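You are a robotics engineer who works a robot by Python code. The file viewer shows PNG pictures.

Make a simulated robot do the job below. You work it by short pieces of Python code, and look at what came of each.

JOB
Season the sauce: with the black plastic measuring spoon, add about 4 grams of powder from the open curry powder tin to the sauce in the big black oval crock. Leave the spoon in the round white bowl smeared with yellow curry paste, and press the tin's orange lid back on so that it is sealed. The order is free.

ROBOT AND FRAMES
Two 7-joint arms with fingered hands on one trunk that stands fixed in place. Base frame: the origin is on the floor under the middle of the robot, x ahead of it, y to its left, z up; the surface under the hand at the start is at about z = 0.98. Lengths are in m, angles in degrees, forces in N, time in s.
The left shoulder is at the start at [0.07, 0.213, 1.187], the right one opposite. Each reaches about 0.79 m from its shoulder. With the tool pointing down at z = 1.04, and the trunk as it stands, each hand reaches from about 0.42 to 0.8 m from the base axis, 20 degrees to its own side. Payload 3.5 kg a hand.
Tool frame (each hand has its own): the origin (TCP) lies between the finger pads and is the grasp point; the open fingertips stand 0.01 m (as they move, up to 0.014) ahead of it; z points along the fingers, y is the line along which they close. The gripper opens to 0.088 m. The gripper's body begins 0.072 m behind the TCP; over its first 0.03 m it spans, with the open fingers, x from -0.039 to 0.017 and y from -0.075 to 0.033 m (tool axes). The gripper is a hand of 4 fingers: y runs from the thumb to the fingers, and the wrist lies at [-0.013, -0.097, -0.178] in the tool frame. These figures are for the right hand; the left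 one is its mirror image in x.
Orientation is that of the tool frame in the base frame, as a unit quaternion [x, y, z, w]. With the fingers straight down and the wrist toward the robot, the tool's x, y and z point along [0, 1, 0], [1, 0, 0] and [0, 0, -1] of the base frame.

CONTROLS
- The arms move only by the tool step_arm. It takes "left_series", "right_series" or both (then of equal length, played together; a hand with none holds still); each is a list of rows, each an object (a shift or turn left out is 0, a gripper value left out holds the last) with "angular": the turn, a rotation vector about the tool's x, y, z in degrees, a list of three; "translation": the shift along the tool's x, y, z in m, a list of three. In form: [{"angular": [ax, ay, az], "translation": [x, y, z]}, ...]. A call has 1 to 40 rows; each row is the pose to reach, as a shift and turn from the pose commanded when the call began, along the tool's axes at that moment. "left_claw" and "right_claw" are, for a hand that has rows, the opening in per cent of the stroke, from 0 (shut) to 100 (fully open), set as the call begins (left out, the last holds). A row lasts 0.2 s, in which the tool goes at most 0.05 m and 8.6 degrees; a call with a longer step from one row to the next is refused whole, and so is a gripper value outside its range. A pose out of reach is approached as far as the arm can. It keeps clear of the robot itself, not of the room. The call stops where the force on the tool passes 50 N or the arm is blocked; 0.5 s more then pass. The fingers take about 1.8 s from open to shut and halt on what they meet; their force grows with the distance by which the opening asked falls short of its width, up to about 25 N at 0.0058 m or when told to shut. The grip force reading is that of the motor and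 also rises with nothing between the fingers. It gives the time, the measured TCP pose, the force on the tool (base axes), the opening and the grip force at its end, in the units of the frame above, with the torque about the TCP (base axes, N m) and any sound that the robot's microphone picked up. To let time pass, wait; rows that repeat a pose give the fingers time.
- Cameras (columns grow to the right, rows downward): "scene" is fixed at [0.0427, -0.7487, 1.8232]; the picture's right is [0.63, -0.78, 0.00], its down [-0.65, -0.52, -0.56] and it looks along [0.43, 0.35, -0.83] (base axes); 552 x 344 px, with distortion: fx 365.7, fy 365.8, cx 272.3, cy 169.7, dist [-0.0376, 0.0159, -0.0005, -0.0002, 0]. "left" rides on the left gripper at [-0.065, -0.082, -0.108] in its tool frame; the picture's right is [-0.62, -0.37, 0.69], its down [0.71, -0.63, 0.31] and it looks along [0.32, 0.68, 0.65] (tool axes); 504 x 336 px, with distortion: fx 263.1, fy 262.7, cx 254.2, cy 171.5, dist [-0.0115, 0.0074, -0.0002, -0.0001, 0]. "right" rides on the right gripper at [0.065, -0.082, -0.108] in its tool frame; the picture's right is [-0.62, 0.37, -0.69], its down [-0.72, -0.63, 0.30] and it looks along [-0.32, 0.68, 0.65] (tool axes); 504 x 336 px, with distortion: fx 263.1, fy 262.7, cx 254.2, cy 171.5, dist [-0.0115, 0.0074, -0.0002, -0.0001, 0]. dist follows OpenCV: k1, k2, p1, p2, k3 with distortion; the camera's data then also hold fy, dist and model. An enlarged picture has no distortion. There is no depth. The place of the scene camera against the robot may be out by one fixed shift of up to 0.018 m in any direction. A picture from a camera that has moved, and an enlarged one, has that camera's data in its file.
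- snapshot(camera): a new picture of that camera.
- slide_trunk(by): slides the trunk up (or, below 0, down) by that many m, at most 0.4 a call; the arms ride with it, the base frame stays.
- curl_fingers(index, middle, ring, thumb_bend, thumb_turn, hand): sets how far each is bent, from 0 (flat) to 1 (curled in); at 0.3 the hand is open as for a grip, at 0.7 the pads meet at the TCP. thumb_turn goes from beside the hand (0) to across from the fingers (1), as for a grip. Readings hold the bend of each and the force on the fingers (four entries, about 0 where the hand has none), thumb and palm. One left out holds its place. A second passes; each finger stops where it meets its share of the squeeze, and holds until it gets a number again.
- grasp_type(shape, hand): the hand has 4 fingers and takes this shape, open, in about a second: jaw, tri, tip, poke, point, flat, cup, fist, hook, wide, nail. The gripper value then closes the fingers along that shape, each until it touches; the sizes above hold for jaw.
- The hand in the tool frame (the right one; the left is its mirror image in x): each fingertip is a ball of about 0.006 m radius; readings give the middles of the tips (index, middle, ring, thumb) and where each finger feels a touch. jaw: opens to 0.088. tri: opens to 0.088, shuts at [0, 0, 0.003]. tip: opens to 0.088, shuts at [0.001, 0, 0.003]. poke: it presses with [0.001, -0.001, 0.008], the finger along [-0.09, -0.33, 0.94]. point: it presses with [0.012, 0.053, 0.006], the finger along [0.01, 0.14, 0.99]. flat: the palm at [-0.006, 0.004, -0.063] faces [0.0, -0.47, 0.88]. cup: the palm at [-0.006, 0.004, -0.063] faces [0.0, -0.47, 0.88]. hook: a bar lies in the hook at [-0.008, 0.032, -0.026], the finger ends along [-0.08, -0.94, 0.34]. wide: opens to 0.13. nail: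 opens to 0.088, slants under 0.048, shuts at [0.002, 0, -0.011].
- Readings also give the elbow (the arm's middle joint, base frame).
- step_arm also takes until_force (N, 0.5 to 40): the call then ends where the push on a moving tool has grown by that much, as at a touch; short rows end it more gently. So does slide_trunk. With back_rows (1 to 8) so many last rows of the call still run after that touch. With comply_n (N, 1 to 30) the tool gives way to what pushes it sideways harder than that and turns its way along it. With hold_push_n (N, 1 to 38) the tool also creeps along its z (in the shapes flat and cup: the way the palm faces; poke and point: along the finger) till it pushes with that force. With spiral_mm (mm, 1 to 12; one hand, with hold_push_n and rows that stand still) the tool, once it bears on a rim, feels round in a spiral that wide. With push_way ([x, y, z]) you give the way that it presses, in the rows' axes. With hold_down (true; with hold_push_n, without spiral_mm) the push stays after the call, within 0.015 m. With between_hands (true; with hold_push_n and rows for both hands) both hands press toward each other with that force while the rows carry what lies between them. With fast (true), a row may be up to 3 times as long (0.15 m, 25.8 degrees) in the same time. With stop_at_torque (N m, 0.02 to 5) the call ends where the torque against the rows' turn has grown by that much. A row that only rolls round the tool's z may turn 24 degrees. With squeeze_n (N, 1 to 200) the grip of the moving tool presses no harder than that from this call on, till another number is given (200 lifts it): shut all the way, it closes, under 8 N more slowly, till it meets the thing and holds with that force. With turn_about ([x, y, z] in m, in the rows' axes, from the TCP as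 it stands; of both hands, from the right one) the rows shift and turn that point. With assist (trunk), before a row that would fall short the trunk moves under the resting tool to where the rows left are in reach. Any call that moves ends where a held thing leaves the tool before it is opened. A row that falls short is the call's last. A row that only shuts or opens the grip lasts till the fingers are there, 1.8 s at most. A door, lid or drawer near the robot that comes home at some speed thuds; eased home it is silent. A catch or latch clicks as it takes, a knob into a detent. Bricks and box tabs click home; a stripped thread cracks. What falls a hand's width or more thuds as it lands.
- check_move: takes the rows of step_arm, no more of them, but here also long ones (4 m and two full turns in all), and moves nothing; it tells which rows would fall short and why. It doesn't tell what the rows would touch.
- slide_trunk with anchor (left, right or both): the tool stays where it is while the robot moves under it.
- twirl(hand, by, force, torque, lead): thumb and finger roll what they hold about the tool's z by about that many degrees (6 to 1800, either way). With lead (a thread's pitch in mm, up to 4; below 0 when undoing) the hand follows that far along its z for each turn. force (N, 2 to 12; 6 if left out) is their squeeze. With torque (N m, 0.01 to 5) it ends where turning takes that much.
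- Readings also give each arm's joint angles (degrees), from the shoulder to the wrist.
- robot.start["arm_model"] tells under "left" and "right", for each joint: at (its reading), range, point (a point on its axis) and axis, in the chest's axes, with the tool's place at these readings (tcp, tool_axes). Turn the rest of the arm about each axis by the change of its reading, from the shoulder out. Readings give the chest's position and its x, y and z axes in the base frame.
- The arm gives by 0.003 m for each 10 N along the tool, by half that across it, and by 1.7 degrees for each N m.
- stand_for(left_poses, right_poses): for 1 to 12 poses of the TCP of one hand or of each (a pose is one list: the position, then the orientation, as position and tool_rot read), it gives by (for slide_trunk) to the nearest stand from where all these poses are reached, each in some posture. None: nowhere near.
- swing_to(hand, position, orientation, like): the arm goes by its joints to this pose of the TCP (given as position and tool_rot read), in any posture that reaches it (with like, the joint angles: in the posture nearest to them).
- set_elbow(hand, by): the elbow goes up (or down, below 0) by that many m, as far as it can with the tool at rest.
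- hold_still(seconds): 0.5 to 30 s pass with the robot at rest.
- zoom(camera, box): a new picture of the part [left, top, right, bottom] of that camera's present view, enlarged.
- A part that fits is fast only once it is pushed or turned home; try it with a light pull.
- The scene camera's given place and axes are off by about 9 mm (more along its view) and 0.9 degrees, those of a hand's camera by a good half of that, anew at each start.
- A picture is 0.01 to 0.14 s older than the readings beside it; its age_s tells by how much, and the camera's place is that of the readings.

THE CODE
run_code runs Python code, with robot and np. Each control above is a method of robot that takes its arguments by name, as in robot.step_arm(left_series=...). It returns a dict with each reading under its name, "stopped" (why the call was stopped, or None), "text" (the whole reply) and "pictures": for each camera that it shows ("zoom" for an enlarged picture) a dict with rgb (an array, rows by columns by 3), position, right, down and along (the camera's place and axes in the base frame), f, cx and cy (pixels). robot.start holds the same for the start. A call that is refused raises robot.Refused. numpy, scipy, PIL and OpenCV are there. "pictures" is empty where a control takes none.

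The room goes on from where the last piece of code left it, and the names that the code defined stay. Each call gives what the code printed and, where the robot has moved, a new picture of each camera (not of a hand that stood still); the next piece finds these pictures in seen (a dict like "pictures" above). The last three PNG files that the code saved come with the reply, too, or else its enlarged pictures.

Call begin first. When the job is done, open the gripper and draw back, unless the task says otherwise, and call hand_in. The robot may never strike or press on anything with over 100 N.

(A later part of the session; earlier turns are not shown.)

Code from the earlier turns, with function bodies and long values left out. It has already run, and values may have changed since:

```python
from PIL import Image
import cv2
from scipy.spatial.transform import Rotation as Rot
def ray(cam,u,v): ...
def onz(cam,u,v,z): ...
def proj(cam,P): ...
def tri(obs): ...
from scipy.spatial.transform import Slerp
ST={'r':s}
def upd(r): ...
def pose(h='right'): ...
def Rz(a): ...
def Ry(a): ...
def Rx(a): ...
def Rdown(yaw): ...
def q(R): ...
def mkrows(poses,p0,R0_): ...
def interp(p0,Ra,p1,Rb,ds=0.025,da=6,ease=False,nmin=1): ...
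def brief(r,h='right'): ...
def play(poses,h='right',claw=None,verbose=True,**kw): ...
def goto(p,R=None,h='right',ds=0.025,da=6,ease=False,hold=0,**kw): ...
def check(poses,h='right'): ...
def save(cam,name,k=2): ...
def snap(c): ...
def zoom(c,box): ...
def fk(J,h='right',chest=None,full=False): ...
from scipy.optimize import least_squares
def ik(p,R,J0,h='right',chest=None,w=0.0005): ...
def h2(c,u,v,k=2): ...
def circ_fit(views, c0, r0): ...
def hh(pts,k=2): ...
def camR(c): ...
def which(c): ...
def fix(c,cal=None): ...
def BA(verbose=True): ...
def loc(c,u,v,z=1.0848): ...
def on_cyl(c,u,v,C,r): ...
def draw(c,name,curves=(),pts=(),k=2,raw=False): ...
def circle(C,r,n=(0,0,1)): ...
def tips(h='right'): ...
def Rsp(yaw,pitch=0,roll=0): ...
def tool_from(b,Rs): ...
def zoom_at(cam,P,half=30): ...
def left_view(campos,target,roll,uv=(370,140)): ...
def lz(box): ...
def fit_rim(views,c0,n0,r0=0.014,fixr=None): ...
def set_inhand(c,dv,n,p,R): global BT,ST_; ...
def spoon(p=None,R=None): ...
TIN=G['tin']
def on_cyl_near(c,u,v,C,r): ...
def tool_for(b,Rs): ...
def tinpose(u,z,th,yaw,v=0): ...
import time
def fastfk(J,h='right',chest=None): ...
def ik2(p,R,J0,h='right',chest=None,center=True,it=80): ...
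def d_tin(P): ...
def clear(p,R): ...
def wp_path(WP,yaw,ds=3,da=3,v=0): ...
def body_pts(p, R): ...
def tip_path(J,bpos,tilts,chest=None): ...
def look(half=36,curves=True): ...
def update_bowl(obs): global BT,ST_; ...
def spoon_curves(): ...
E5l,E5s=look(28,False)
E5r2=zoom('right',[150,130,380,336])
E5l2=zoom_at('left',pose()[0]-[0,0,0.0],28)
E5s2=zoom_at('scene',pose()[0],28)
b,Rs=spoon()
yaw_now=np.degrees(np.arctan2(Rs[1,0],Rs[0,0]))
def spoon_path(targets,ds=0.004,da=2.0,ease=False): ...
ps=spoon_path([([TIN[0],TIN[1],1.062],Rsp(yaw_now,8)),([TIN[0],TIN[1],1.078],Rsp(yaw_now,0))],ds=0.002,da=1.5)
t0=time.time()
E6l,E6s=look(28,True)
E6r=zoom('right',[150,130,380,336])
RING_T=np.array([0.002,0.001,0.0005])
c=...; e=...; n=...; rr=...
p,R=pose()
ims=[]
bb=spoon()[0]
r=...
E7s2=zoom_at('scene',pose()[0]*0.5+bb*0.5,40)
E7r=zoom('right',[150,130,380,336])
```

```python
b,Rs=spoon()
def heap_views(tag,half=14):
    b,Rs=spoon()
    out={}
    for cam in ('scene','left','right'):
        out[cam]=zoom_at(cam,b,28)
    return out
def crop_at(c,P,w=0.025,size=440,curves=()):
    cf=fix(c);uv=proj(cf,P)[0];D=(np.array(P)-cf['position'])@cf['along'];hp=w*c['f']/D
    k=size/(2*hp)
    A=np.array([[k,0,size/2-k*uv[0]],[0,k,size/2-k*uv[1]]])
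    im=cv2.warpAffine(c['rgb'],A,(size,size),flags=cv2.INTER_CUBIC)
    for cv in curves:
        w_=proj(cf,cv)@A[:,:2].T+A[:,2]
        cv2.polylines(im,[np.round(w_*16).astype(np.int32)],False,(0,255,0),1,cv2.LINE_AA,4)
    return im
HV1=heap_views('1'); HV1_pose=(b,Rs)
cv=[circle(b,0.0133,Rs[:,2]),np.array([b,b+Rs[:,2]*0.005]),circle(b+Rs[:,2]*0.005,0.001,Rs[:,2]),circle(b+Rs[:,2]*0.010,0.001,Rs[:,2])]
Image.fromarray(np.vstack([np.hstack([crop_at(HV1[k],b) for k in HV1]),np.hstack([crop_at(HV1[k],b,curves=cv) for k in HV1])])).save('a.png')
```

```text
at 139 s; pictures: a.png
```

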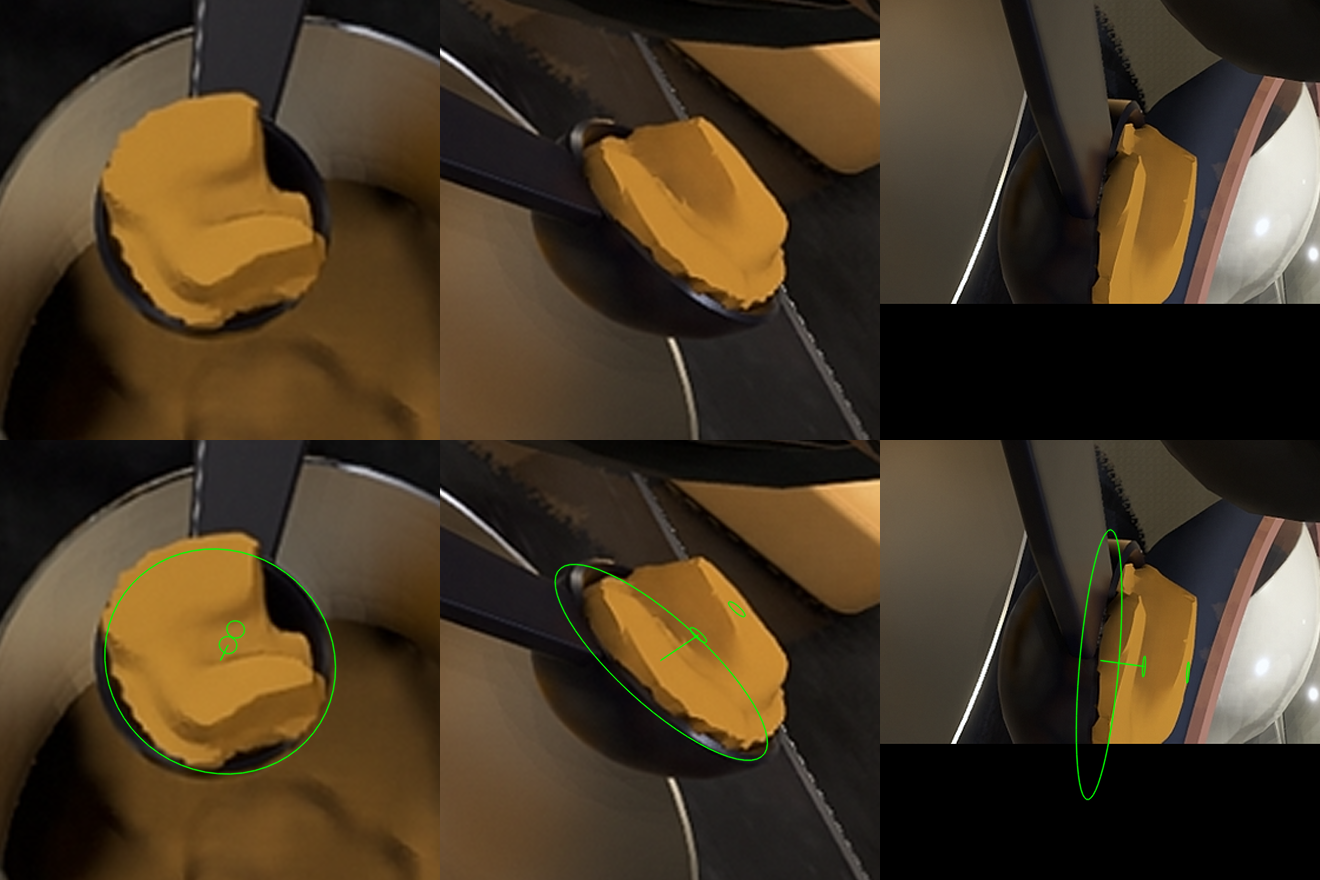

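```python
def d_crock(P):
    # distance to the crock's rim ring (outer ellipse incl. handles) and wall
    e=Rz(49.4);q_=e.T@(np.array(P)-np.r_[0.641,-0.487,0])
    t=np.linspace(0,2*np.pi,120);best=9
    for a,b in ((0.147,0.110),(0.165,0.125),(0.19,0.14)):
        dxy=np.hypot(a*np.cos(t)-q_[0],b*np.sin(t)-q_[1]).min();best=min(best,np.hypot(dxy,max(P[2]-1.125,0)))
    return best
def report(seq,J=None):
    J=np.array(ST['r']['right_joint angles']) if J is None else J
    pl,Rl=pose('left');LP=[pl+Rl@np.array(t) for t in [(0,0.05,0),(0,-0.05,0),(0,0,-0.08),(-0.065,-0.082,-0.108),(0.013,-0.097,-0.178)]]
    for b,Rs in seq:
        p,R=tool_for(b,Rs);J,e,a,m,el=ik2(p,R,J)
        bp=body_pts(p,R)
        print(np.round(b,3),'tilt',round(np.degrees(np.arccos(Rs[2,2]))),np.round(J),'m%.0f e%.0f a%.1f'%(m,e*1000,a),'crock %.3f'%min(d_crock(c)-rad for c,rad in bp),'left %.3f'%min(np.linalg.norm(c-l)-rad for c,rad in bp for l in LP),'wrist',bp[3][0].round(2))
for y1 in (-70,-90,-110):
    print(y1)
    seq=[(np.r_[TIN[:2],1.17],Rsp(-140)),(np.r_[0.45,-0.53,1.175],Rsp((y1-140)/2)),(np.r_[0.625,-0.50,1.175],Rsp(y1))]
    seq+=[(np.r_[0.625,-0.50,z],Rsp(y1+dy,th)) for z,dy,th in ((1.15,-8,30),(1.12,-16,60),(1.11,-24,90),(1.12,-32,115),(1.13,-40,140))]
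    report(seq)
```

```text
-70
[ 0.268 -0.554  1.17 ] tilt 0 [160.  -2. -20. 133.  39.   4.  13.] m10 e0 a0.0 crock 0.119 left 0.166 wrist [ 0.32 -0.33  1.31]
[ 0.45  -0.53   1.175] tilt 0 [162.   5. -13. 125.  24.  17. -17.] m8 e0 a0.0 crock 0.043 left 0.113 wrist [ 0.37 -0.32  1.31]
[ 0.625 -0.5    1.175] tilt 0 [153.  15. -21. 105. -15.  10. -55.] m17 e0 a0.0 crock 0.036 left 0.114 wrist [ 0.44 -0.37  1.31]
[ 0.625 -0.5    1.15 ] tilt 30 [150.  24. -22.  83. -24. -19. -28.] m20 e0 a0.0 crock 0.067 left 0.159 wrist [ 0.48 -0.44  1.36]
[ 0.625 -0.5    1.12 ] tilt 60 [138.  45.  -2.  57. -25. -43. -10.] m32 e0 a0.0 crock 0.090 left 0.237 wrist [ 0.49 -0.54  1.35]
[ 0.625 -0.5    1.11 ] tilt 90 [106.  57.  54.  27.  -3. -66. -13.] m25 e0 a0.0 crock 0.084 left 0.291 wrist [ 0.48 -0.63  1.29]
[ 0.625 -0.5    1.12 ] tilt 115 [ 86.  57.  87.  13.  -0. -72.  -5.] m11 e5 a0.1 crock 0.043 left 0.327 wrist [ 0.45 -0.67  1.23]
[ 0.625 -0.5    1.13 ] tilt 140 [ 60.  60. 123.  23. -11. -63.  10.] m21 e0 a0.0 crock -0.006 left 0.349 wrist [ 0.42 -0.67  1.14]
-90
[ 0.268 -0.554  1.17 ] tilt 0 [160.  -2. -20. 133.  39.   4.  13.] m10 e0 a0.0 crock 0.119 left 0.166 wrist [ 0.32 -0.33  1.31]
[ 0.45  -0.53   1.175] tilt 0 [156.  10.  -2. 116.  42.  10. -10.] m14 e0 a0.0 crock 0.037 left 0.086 wrist [ 0.41 -0.31  1.31]
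[ 0.625 -0.5    1.175] tilt 0 [145.  23.   9.  94.  30.  11. -43.] m25 e0 a0.0 crock 0.040 left 0.053 wrist [ 0.49 -0.32  1.31]
[ 0.625 -0.5    1.15 ] tilt 30 [144.  39.  21.  80.  32.  -8. -40.] m26 e0 a0.0 crock 0.073 left 0.130 wrist [ 0.51 -0.39  1.36]
[ 0.625 -0.5    1.12 ] tilt 60 [137.  57.  37.  69.  31. -18. -34.] m33 e0 a0.0 crock 0.097 left 0.212 wrist [ 0.49 -0.49  1.35]
[ 0.625 -0.5    1.11 ] tilt 90 [125.  73.  54.  66.  21. -24. -23.] m45 e0 a0.0 crock 0.083 left 0.288 wrist [ 0.45 -0.57  1.29]
[ 0.625 -0.5    1.12 ] tilt 115 [108.  84.  63.  71.  -4. -22.  -1.] m62 e0 a0.0 crock 0.043 left 0.315 wrist [ 0.41 -0.6   1.23]
[ 0.625 -0.5    1.13 ] tilt 140 [ 85.  83.  61.  71. -44.  -7.  26.] m40 e0 a0.0 crock -0.006 left 0.329 wrist [ 0.38 -0.59  1.14]
-110
[ 0.268 -0.554  1.17 ] tilt 0 [160.  -2. -20. 133.  39.   4.  13.] m10 e0 a0.0 crock 0.119 left 0.166 wrist [ 0.32 -0.33  1.31]
[ 0.45  -0.53   1.175] tilt 0 [149.   7.  -1. 106.  49.   1.  -4.] m21 e0 a0.0 crock 0.035 left 0.069 wrist [ 0.45 -0.3   1.31]
[ 0.625 -0.5    1.175] tilt 0 [131.   8.   8.  70.  44.  -5. -26.] m31 e0 a0.0 crock 0.048 left 0.073 wrist [ 0.56 -0.28  1.31]
[ 0.625 -0.5    1.15 ] tilt 30 [136.  23.  15.  67.  38. -11. -17.] m34 e0 a0.0 crock 0.083 left 0.143 wrist [ 0.55 -0.36  1.36]
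[ 0.625 -0.5    1.12 ] tilt 60 [140.  48.  28.  74.  34.  -3. -11.] m30 e0 a0.0 crock 0.105 left 0.204 wrist [ 0.5  -0.44  1.35]
[ 0.625 -0.5    1.11 ] tilt 90 [129.  78.  55.  85.  28.   8. -12.] m41 e0 a0.0 crock 0.080 left 0.257 wrist [ 0.43 -0.51  1.29]
[ 0.625 -0.5    1.12 ] tilt 115 [114.  92.  62.  95.   2.  15.  -3.] m49 e0 a0.0 crock 0.043 left 0.286 wrist [ 0.38 -0.52  1.23]
[ 0.625 -0.5    1.13 ] tilt 140 [100.  89.  49.  97. -44.  26.   7.] m40 e0 a0.0 crock -0.007 left 0.282 wrist [ 0.36 -0.5   1.14]
at 139 s; pictures: none, as the robot has not moved
```

```python
PLV2,RLV2=left_view([0.50,0.0,1.36],[0.52,-0.50,1.12],-90)
print(PLV2,check([(PLV2,RLV2)],'left')[:100])
r=goto(PLV2,RLV2,h='left',ds=0.02)
CROCK0=zoom('scene',[285,90,395,180])
ps=spoon_path([(np.r_[TIN[:2],1.15],Rsp(-138))],ds=0.004,da=1.2,ease=True)
print(len(ps),check(ps[::2])[:200])
r=play(ps+[ps[-1]]); print(r['right_finger forces'],r['right_touch'],r['right_fingertips'])
F1l,F1s=look(28,True)
F1r=zoom('right',[150,130,380,336]); draw(F1r,'c.png',spoon_curves())
```

```text
[ 0.5098 -0.0894  1.2395] every row is in reach
left fingertips at the last pose, as now bent (base frame): [[0.55, -0.115, 1.
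t 141.0 stop None pos [0.5098, -0.0887, 1.2414] q [0.654, 0.502, -0.534, 0.185] F [0.4, 0.1, -0.3] w 0.0877 gf 0.0 J [107.1, 27.8, 84.0, 87.4, 26.4, -28.4, 3.8] chestz 1.2568
29 every row is in reach
right fingertips at the last pose, as now bent (base frame): [[0.358, -0.492, 1.149], [0.348, -0.498, 1.155], [0.336, -0.5, 1.165], [0.337, -0.477, 1.147]]
t 147.8 stop None pos [0.3461, -0.4842, 1.1506] q [0.888, 0.353, -0.219, 0.196] F [-0.1, 0.2, 0.0] w 0.0093 gf 15.5 J [152.7, -13.3, -31.1, 136.7, 21.7, 9.6, 16.3] chestz 1.2563
[11.1, 0.1, 0.0, 0.0, 11.2, 0.0] [[0.0041, 0.0108, 0.0031], None, None, [-0.0003, -0.0071, 0.003]] [[0.0037, 0.0137, 0.0043], [-0.0092, 0.0036, 0.0017], [-0.0225, 0.0058, -0.0009], [0.0002, -0.0113, 0.0021]]
bowl u,v,z [  3.2   2.1 149.3] pitch 0.0
at 148 s; pictures: scene, right, left, a.png, b.png, c.png
```

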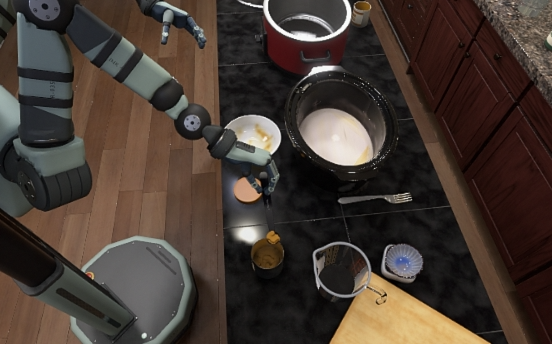

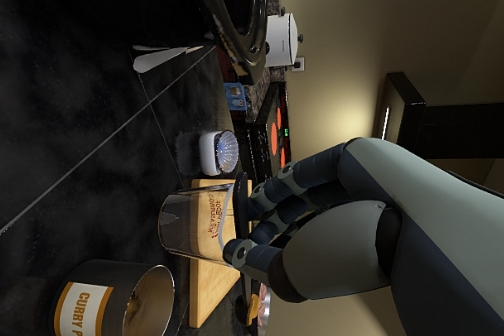

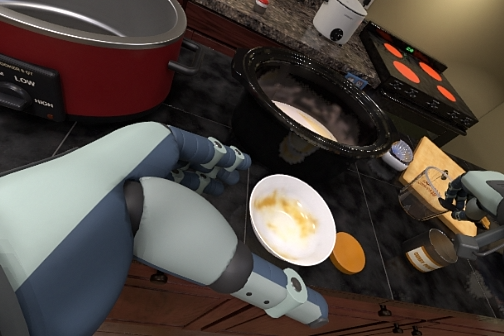

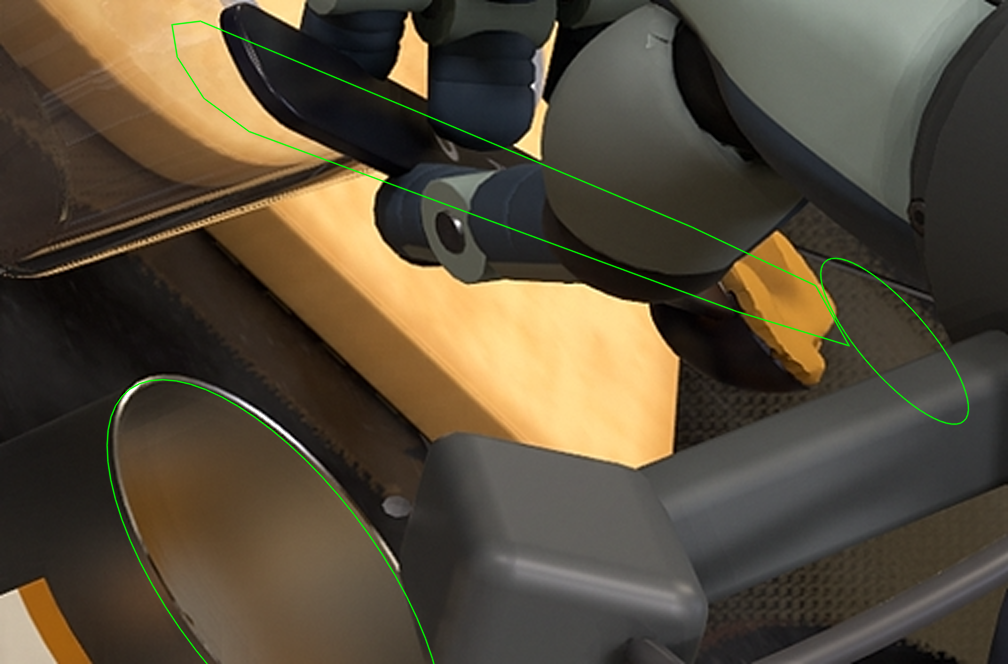

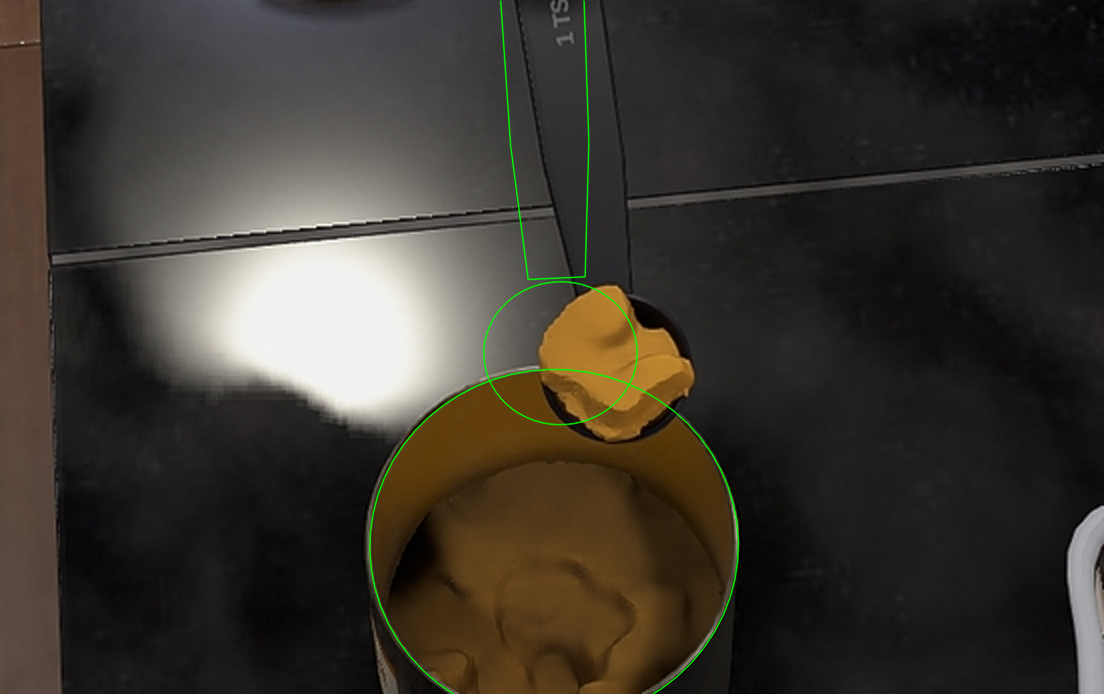

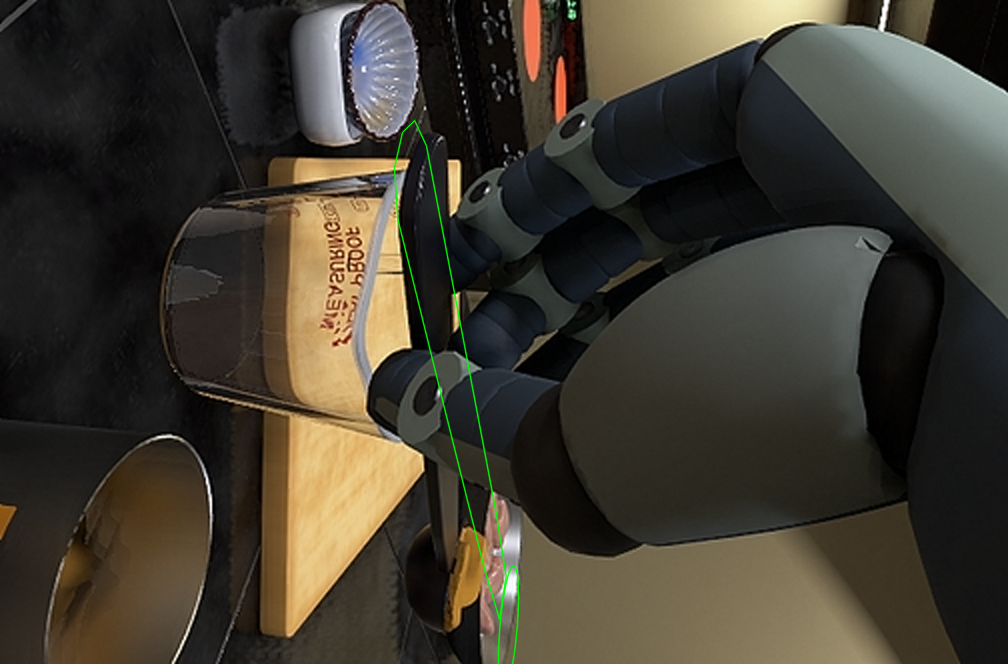

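```python
update_bowl([h2(F1s,617,368),h2(F1l,755,310),h2(F1r,455,578)])
b,Rs=spoon();print(b,Rs)
c,n,rr,e=fit_rim([(F1s,hh([(543,385),(562,420),(615,443),(665,425),(690,350),(672,315),(640,296)])),(F1l,hh([(750,335),(775,365),(805,385)])),(F1r,hh([(446,580),(444,615),(450,630),(465,528)]))],b,Rs[:,2],r0=0.0133)
print(c,n,rr,e)
ps=spoon_path([(np.r_[TIN[:2],1.15],Rsp(-132))],ds=0.002,da=1.0,ease=True)
print(len(ps),check(ps[::2])[:200])
r=play(ps+[ps[-1]]); print(r['right_finger forces'],r['right_touch'],r['right_fingertips'])
ims=[];bb=spoon()[0]
for i in range(3):
    if i: r=upd(robot.hold_still(seconds=4))
    print(r['right_finger forces'],r['right_width'],r['right_touch'])
    ims.append(np.hstack([crop_at(zoom_at(k,bb,28),bb,w=0.03,size=330,curves=spoon_curves()) for k in ('scene','left','right')]))
Image.fromarray(np.vstack(ims)).save('a.png')
F2r=zoom('right',[150,130,380,336]); draw(F2r,'c.png',spoon_curves())
```

```text
bowl in tool [-0.0813 -0.0003  0.0707] resid [0.0004 0.001  0.0014] len 0.10888013523358633
[ 0.275  -0.5635  1.135 ] [[-0.6709  0.7362 -0.0894]
 [-0.7297 -0.6768 -0.097 ]
 [-0.1319  0.0001  0.9913]]
[ 0.2756 -0.5634  1.1348] [-0.1356 -0.1715  0.9758] 0.013337047916293662 1.865579225399613
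15 every row is in reach
right fingertips at the last pose, as now bent (base frame): [[0.351, -0.483, 1.149], [0.337, -0.481, 1.157], [0.331, -0.488, 1.168], [0.331, -0.467, 1.148]]
t 151.1 stop None pos [0.3403, -0.4729, 1.1507] q [0.867, 0.353, -0.273, 0.221] F [-0.3, -0.3, 0.2] w 0.0093 gf 14.9 J [152.1, -12.5, -22.0, 138.0, 34.0, 7.8, 18.5] chestz 1.2569
[11.2, 0.1, 0.0, 0.1, 11.1, 0.0] [[0.0035, 0.0114, 0.0033], None, None, [-0.0004, -0.0066, 0.003]] [[0.0037, 0.0137, 0.0043], [-0.0092, 0.0036, 0.0017], [-0.0225, 0.0058, -0.0009], [0.0002, -0.0113, 0.0021]]
[11.2, 0.1, 0.0, 0.1, 11.1, 0.0] 0.0093 [[0.0035, 0.0114, 0.0033], None, None, [-0.0004, -0.0066, 0.003]]
[11.2, 0.2, 0.0, 0.0, 11.3, 0.0] 0.0092 [[0.0042, 0.0107, 0.0021], None, None, [-0.001, -0.0064, 0.003]]
[12.1, 0.0, 0.0, 0.0, 12.3, 0.1] 0.0094 [[0.0063, 0.0105, 0.0033], None, None, [0.0035, -0.0064, 0.0031]]
at 159 s; pictures: scene, right, a.png, c.png
```

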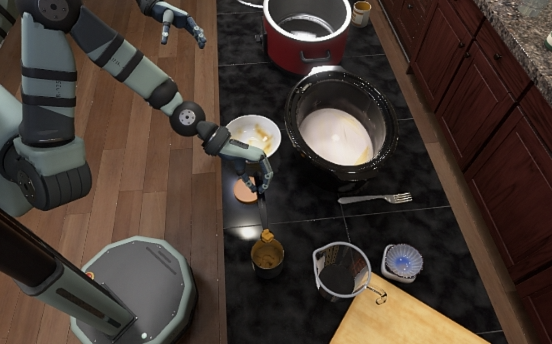

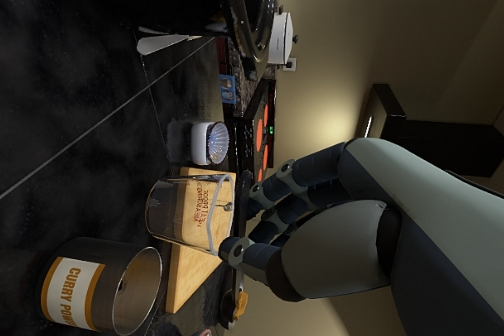

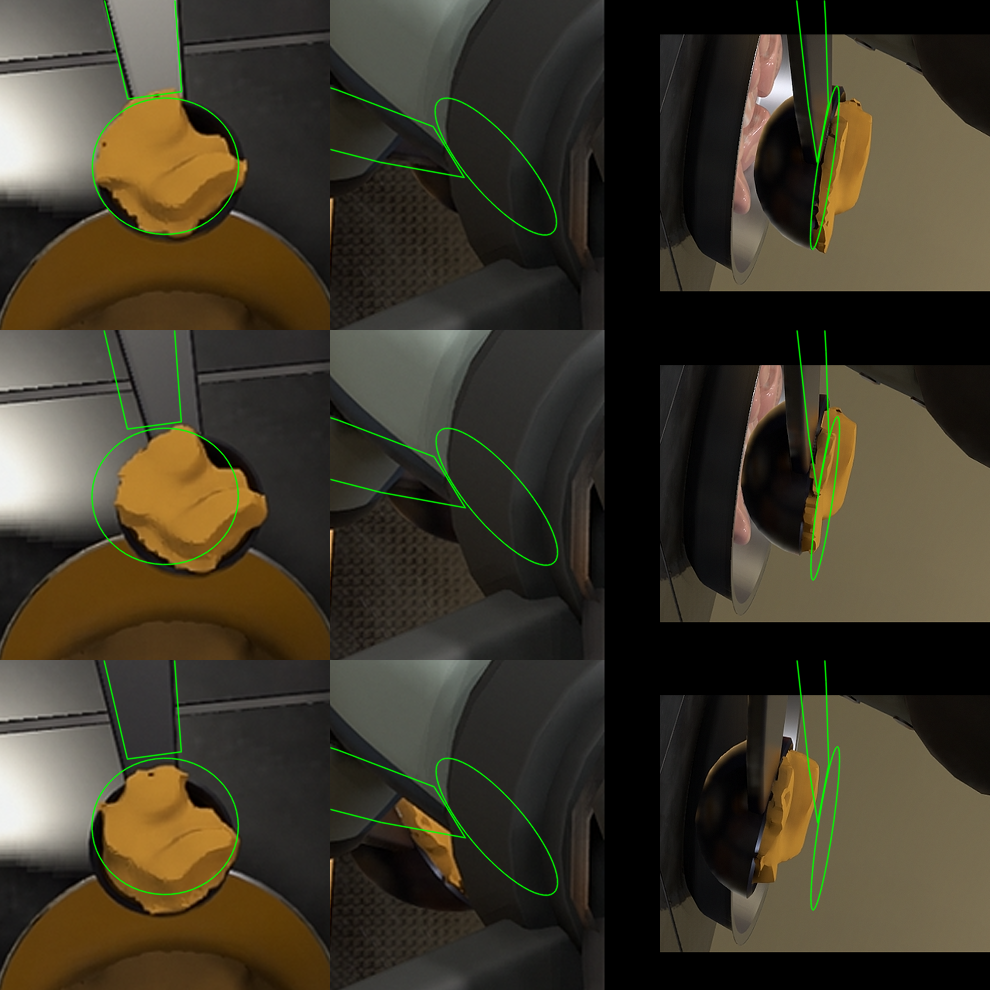

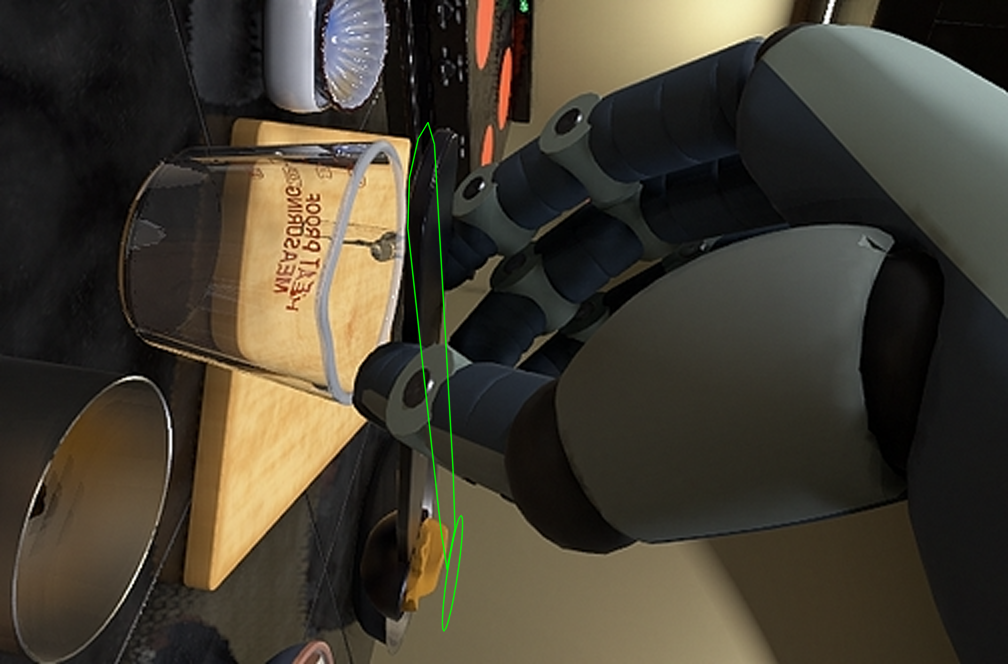

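```python
def uncrop(c,P,w,size,x,y):
    cf=fix(c);uv=proj(cf,P)[0];D=(np.array(P)-cf['position'])@cf['along'];hp=w*c['f']/D;k=size/(2*hp)
    return (c,uv[0]+(x-size/2)/k,uv[1]+(y-size/2)/k)
sc=zoom_at('scene',bb,28)
update_bowl([uncrop(sc,bb,0.03,330,164,179),h2(F2r,411,566)])
b,Rs=spoon();print(b,Rs,ST['r']['right_fingertips'])
for y1 in (-80,):
    seq=[(np.r_[0.30,-0.55,1.17],Rsp(-125,-3)),(np.r_[0.45,-0.535,1.19],Rsp(-103,-4)),(np.r_[0.62,-0.51,1.19],Rsp(y1,-5))]
    seq+=[(np.r_[0.625,-0.50,z],Rsp(y1+dy,th)) for z,dy,th in ((1.15,-8,30),(1.12,-16,60),(1.11,-24,90),(1.12,-32,115),(1.14,-40,140))]
    report(seq)
    print(check([tool_for(*x) for x in seq])[:300])
print(ST['r']['time'])
```

```text
bowl in tool [-0.0734 -0.0028  0.0774] resid [0.0006 0.0006] len 0.10780820501411807
[ 0.2694 -0.5518  1.1382] [[-0.6734  0.7361 -0.068 ]
 [-0.7319 -0.6768 -0.0785]
 [-0.1038 -0.0031  0.9946]] [[0.0061, 0.0131, 0.0033], [-0.0092, 0.0036, 0.0017], [-0.0225, 0.0058, -0.0009], [0.002, -0.011, 0.0014]]
[ 0.3  -0.55  1.17] tilt 3 [153.  -1.  -5. 136.  58.  10.  12.] m8 e0 a0.0 crock 0.111 left 0.214 wrist [ 0.33 -0.29  1.27]
[ 0.45  -0.535  1.19 ] tilt 4 [154.   7.   2. 124.  54.  21. -13.] m16 e0 a0.0 crock 0.051 left 0.185 wrist [ 0.38 -0.28  1.29]
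[ 0.62 -0.51  1.19] tilt 5 [147.  24.  10. 105.  36.  30. -53.] m23 e0 a0.0 crock 0.044 left 0.175 wrist [ 0.46 -0.31  1.28]
[ 0.625 -0.5    1.15 ] tilt 30 [146.  40.  25.  85.  40.  -1. -52.] m24 e0 a0.0 crock 0.070 left 0.181 wrist [ 0.49 -0.37  1.36]
[ 0.625 -0.5    1.12 ] tilt 60 [138.  50.  34.  65.  38. -22. -46.] m32 e0 a0.0 crock 0.094 left 0.266 wrist [ 0.5  -0.47  1.37]
[ 0.625 -0.5    1.11 ] tilt 90 [128.  60.  43.  50.  27. -40. -31.] m42 e0 a0.0 crock 0.102 left 0.367 wrist [ 0.48 -0.58  1.33]
[ 0.625 -0.5    1.12 ] tilt 115 [114.  72.  59.  49.  13. -44. -13.] m47 e0 a0.0 crock 0.061 left 0.415 wrist [ 0.43 -0.63  1.27]
[ 0.625 -0.5    1.14 ] tilt 140 [ 83.  80.  78.  55. -22. -37.  19.] m53 e0 a0.0 crock 0.020 left 0.438 wrist [ 0.39 -0.65  1.2 ]
every row is in reach
right fingertips at the last pose, as now bent (base frame): [[0.595, -0.577, 1.213], [0.585, -0.571, 1.2], [0.585, -0.572, 1.185], [0.575, -0.563, 1.212]]
159.1
at 159 s; pictures: scene, 237_zoom.png
```

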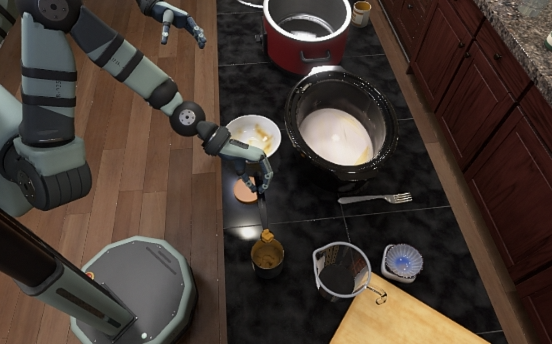

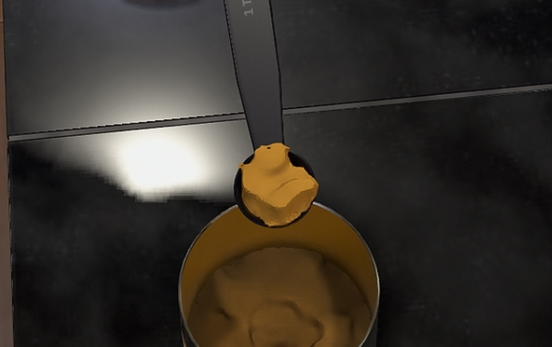

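```python
from scipy.interpolate import PchipInterpolator
def smooth_path(keys,n,ts=None):
    # keys: list of (b,Rs) after the present one
    b,Rs=spoon();B=np.array([b]+[k[0] for k in keys]);Rr=Rot.from_matrix(np.array([Rs]+[k[1] for k in keys]))
    if ts is None:
        d=np.linalg.norm(np.diff(B,axis=0),axis=1)+np.array([(Rr[i].inv()*Rr[i+1]).magnitude() for i in range(len(keys))])*0.15
        ts=np.r_[0,np.cumsum(d)]/d.sum()
    t=np.arange(1,n+1)/n;t=np.clip(t*t*(3-2*t),0,1)
    Bp=PchipInterpolator(ts,B)(t);Rp=Slerp(ts,Rr)(np.minimum(t,ts[-1])).as_matrix()
    return [tool_for(b_,R_) for b_,R_ in zip(Bp,Rp)]
ps=smooth_path([(np.r_[0.30,-0.55,1.165],Rsp(-125,-2)),(np.r_[0.45,-0.535,1.19],Rsp(-103,-4)),(np.r_[0.625,-0.505,1.18],Rsp(-80,-5))],28)
r=play(ps); print(r['right_finger forces'],r['right_touch'],r['right_fingertips'])
bb=spoon()[0]
G1={k:zoom_at(k,bb,28) for k in ('scene','left','right')}
Image.fromarray(np.hstack([crop_at(G1[k],bb,w=0.035,size=400,curves=spoon_curves()) for k in G1])).save('a.png')
```

```text
t 164.9 stop None pos [0.6038, -0.4012, 1.1733] q [0.59, 0.678, -0.201, 0.391] F [0.0, -0.4, -0.2] w 0.0094 gf 14.4 J [144.3, -2.3, -14.4, 107.1, 14.5, 25.4, -32.7] chestz 1.2562
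[12.3, 0.0, 0.1, 0.1, 12.4, 0.0] [[0.0063, 0.01, 0.0028], None, None, [0.0008, -0.0075, 0.0031]] [[0.0061, 0.0131, 0.0033], [-0.0092, 0.0036, 0.0017], [-0.0225, 0.0058, -0.0009], [0.0015, -0.0114, 0.0025]]
at 165 s; pictures: scene, right, a.png
```

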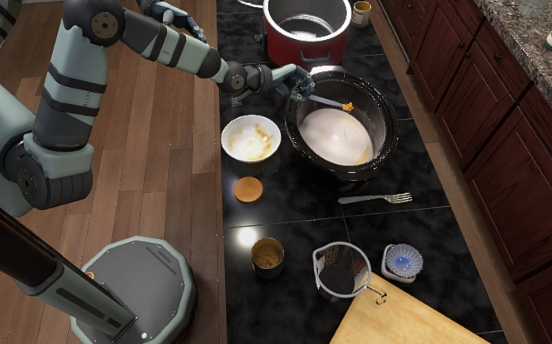

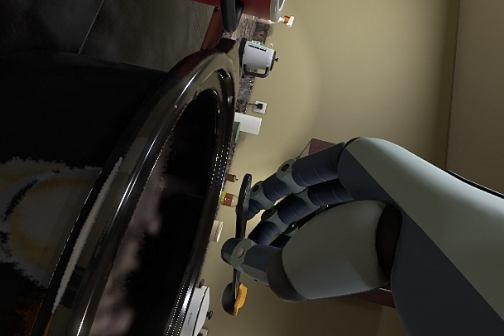

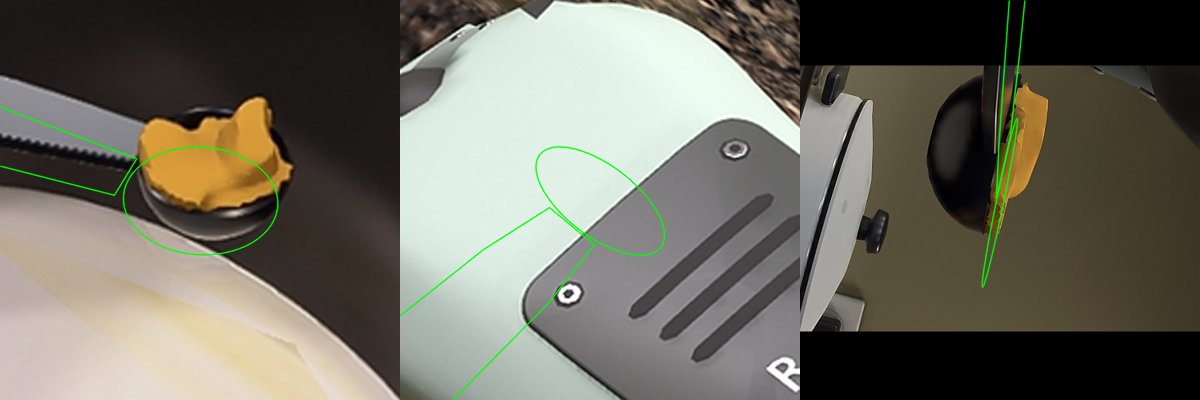

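```python
update_bowl([uncrop(G1['scene'],bb,0.035,400,216,161),uncrop(G1['right'],bb,0.035,400,203,153)])
ps=smooth_path([(np.r_[0.63,-0.495,z],Rsp(-80+dy,th)) for z,dy,th in ((1.145,-8,25),(1.115,-16,60),(1.11,-24,90),(1.12,-32,118))],36)
r=play(ps); print(r['right_finger forces'],r['right_touch'],r['right_fingertips']);print([l for l in r['text'].split('\n') if 'sound' in l or 'short' in l or 'heard' in l])
bb=spoon()[0]
G2={k:zoom_at(k,bb,28) for k in ('scene','left','right')}
Image.fromarray(np.hstack([crop_at(G2[k],bb,w=0.035,size=400,curves=spoon_curves()) for k in G2])).save('a.png')
save(zoom('scene',[285,90,395,180]),'b.png',2)
```

```text
bowl in tool [-0.0718  0.0056  0.0786] resid [0.0013 0.0013] len 0.10750242013482841
t 174.3 stop None pos [0.6111, -0.5398, 1.2141] q [0.725, 0.371, 0.476, -0.332] F [-0.3, 0.5, 0.4] w 0.0094 gf 15.2 J [118.0, 66.6, 37.0, 43.7, -12.8, -50.8, 13.1] chestz 1.2555
[12.1, 0.0, 0.1, 0.0, 12.1, 0.1] [[0.0058, 0.0096, 0.003], None, None, [0.0021, -0.0073, 0.0035]] [[0.0061, 0.0131, 0.0033], [-0.0092, 0.0036, 0.0017], [-0.0225, 0.0058, -0.0009], [0.0015, -0.0114, 0.0025]]
[]
at 174 s; pictures: scene, right, a.png, b.png
```

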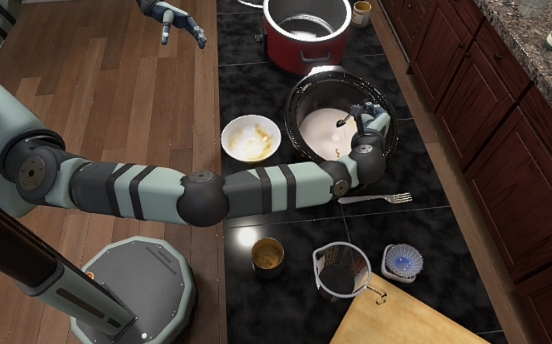

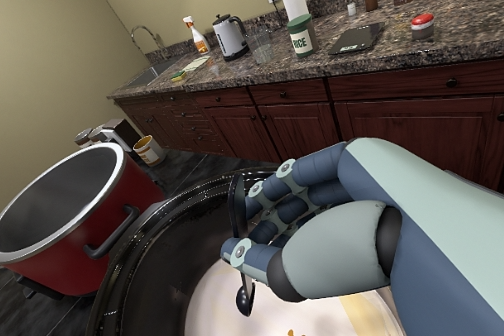

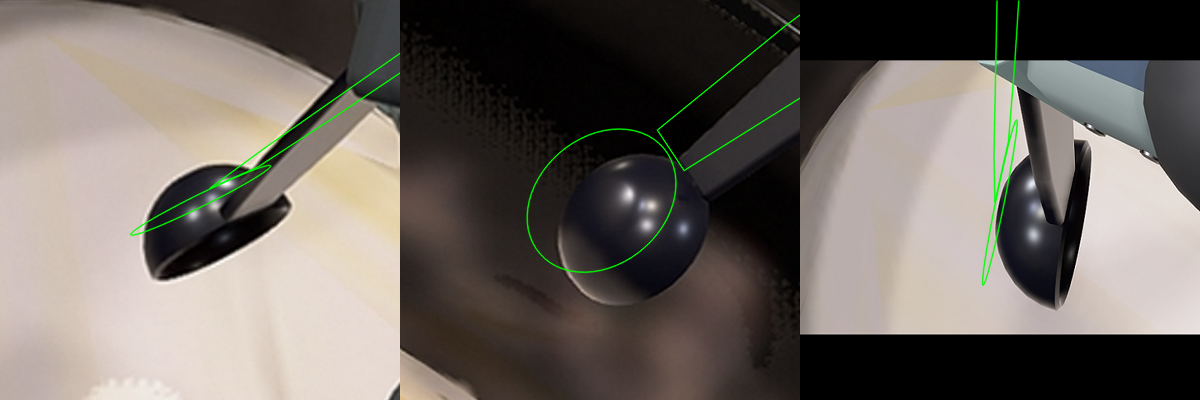

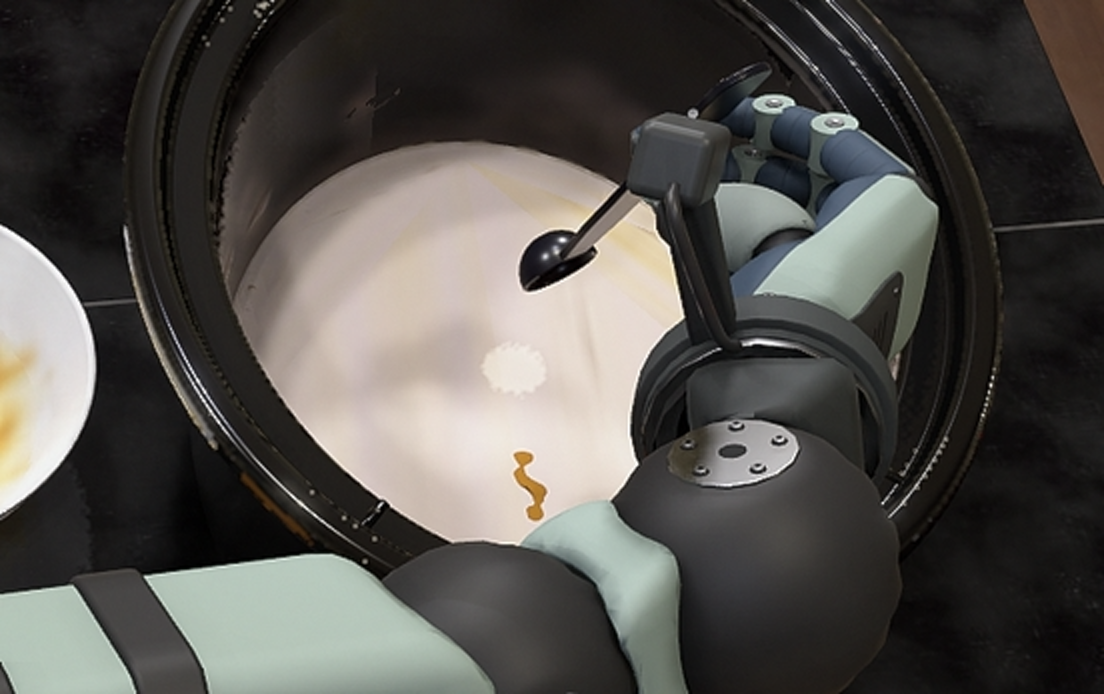

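```python
save(zoom('scene',[315,135,360,170]),'b.png',2)
update_bowl([uncrop(G2['scene'],bb,0.035,400,222,238),uncrop(G2['right'],bb,0.035,400,273,225)])
ps=smooth_path([(np.r_[0.63,-0.495,1.14],Rsp(-112,90)),(np.r_[0.61,-0.50,1.18],Rsp(-115,60))],16)
r=play(ps); print(r['right_finger forces'],r['right_touch'],r['right_fingertips'])
bb=spoon()[0]
G3={k:zoom_at(k,bb,28) for k in ('scene','left','right')}
Image.fromarray(np.hstack([crop_at(G3[k],bb,w=0.035,size=400,curves=spoon_curves()) for k in G3])).save('a.png')
save(zoom('scene',[285,90,395,180]),'c.png',2)
```

```text
bowl in tool [-0.0695 -0.0005  0.058 ] resid [0.0023 0.0023] len 0.0917859574168722
t 178.5 stop None pos [0.6269, -0.461, 1.2588] q [0.861, 0.468, 0.193, -0.043] F [-0.3, -0.7, -1.0] w 0.0094 gf 15.0 J [153.0, 34.5, 0.2, 73.2, 16.8, -24.2, -4.4] chestz 1.2566
[12.1, 0.0, 0.0, 0.0, 12.1, 0.1] [[0.0049, 0.0106, 0.0028], None, None, [0.0028, -0.0071, 0.0027]] [[0.0061, 0.0131, 0.0033], [-0.0092, 0.0036, 0.0017], [-0.0225, 0.0058, -0.0009], [0.0015, -0.0114, 0.0025]]
at 178 s; pictures: scene, right, b.png, a.png, c.png
```

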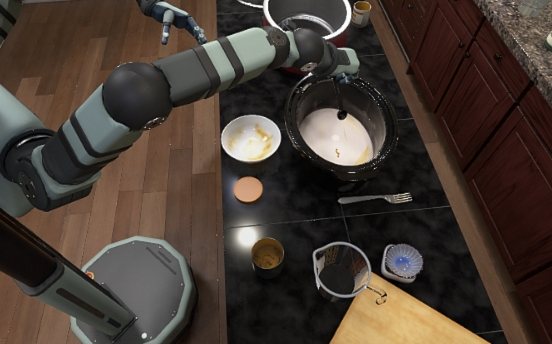

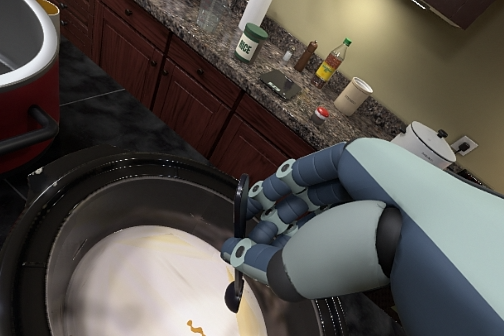

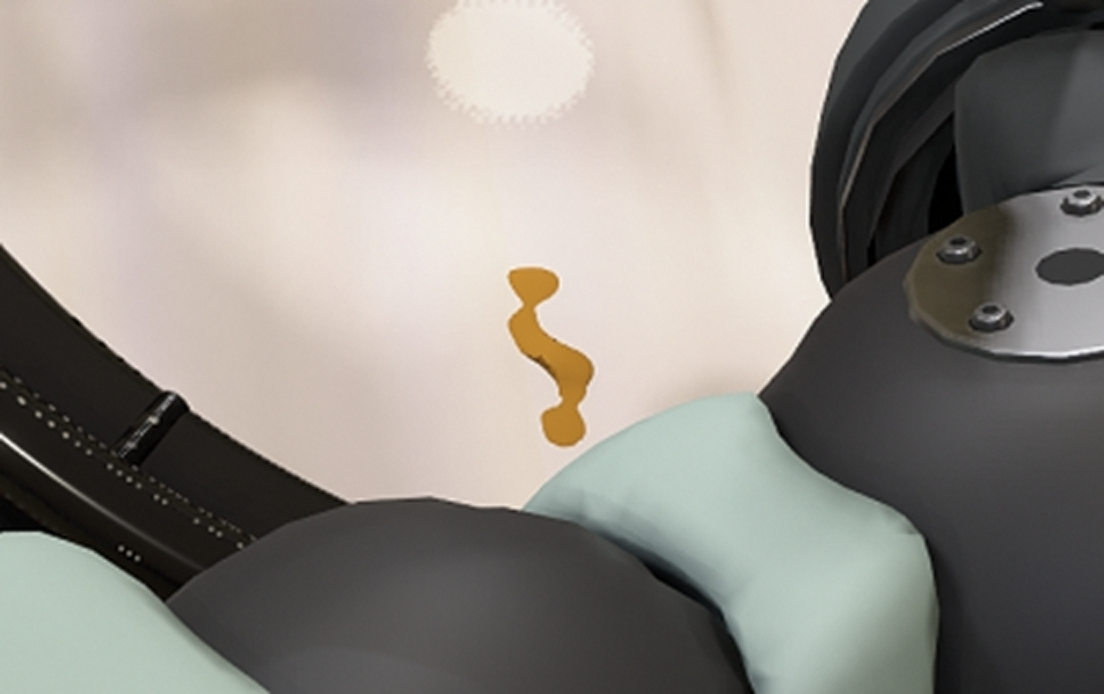

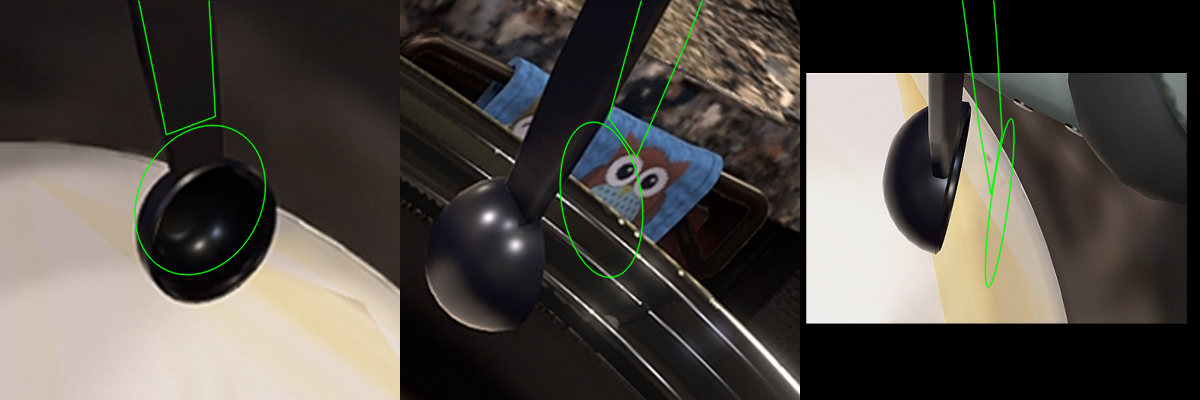

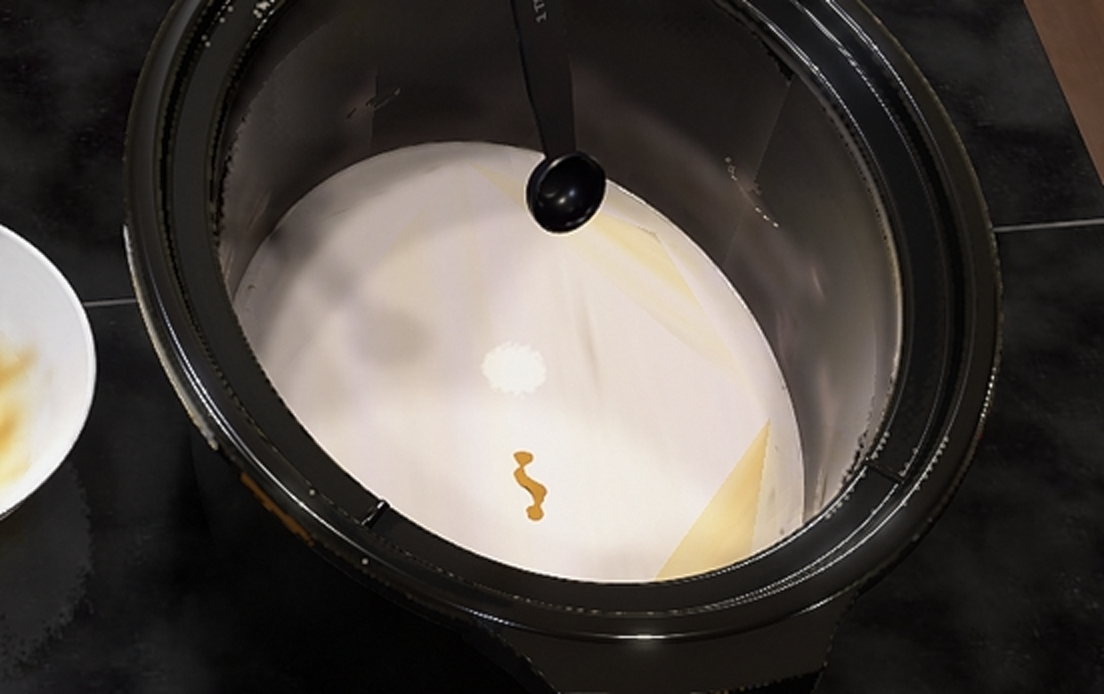

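```python
def update_bowl2(obs,L=0.1080):
    global BT,ST_
    p,R=pose();rs=[ray(fix(c),u,v) for c,u,v in obs];piv=p+R@RING_T
    def f(P): return np.r_[np.concatenate([np.cross(P-o,d) for o,d in rs]),np.linalg.norm(P-piv)-L]
    o=least_squares(f,p+R@BT);P=o.x
    bt=R.T@(P-p); d=bt-RING_T; print('bowl in tool',bt,'resid',np.round(np.abs(o.fun).max(),4),'len',round(np.linalg.norm(d),4),'pitch',np.degrees(np.arctan2(d[2],-d[0])).round(1)); d/=np.linalg.norm(d)
    n=ST_[:,2]-d*(ST_[:,2]@d);n/=np.linalg.norm(n)
    BT=bt;ST_=np.array([d,np.cross(n,d),n]).T
update_bowl2([uncrop(G3['scene'],bb,0.035,400,213,231),uncrop(G3['right'],bb,0.035,400,154,176),uncrop(G3['left'],bb,0.035,400,100,254)])
print(ST_)
Image.fromarray(np.hstack([crop_at(G3[k],bb,w=0.035,size=400,curves=spoon_curves()) for k in G3])).save('a.png')
PZ=zoom('right',[160,285,240,336]);save(PZ,'b.png',2)
```

```text
bowl in tool [-0.0724  0.0052  0.0771] resid 0.0017 len 0.1069 pitch 45.9
[[-0.6959  0.1703 -0.6976]
 [ 0.0391  0.979   0.2   ]
 [ 0.7171  0.1119 -0.688 ]]
at 178 s; pictures: a.png, b.png
```

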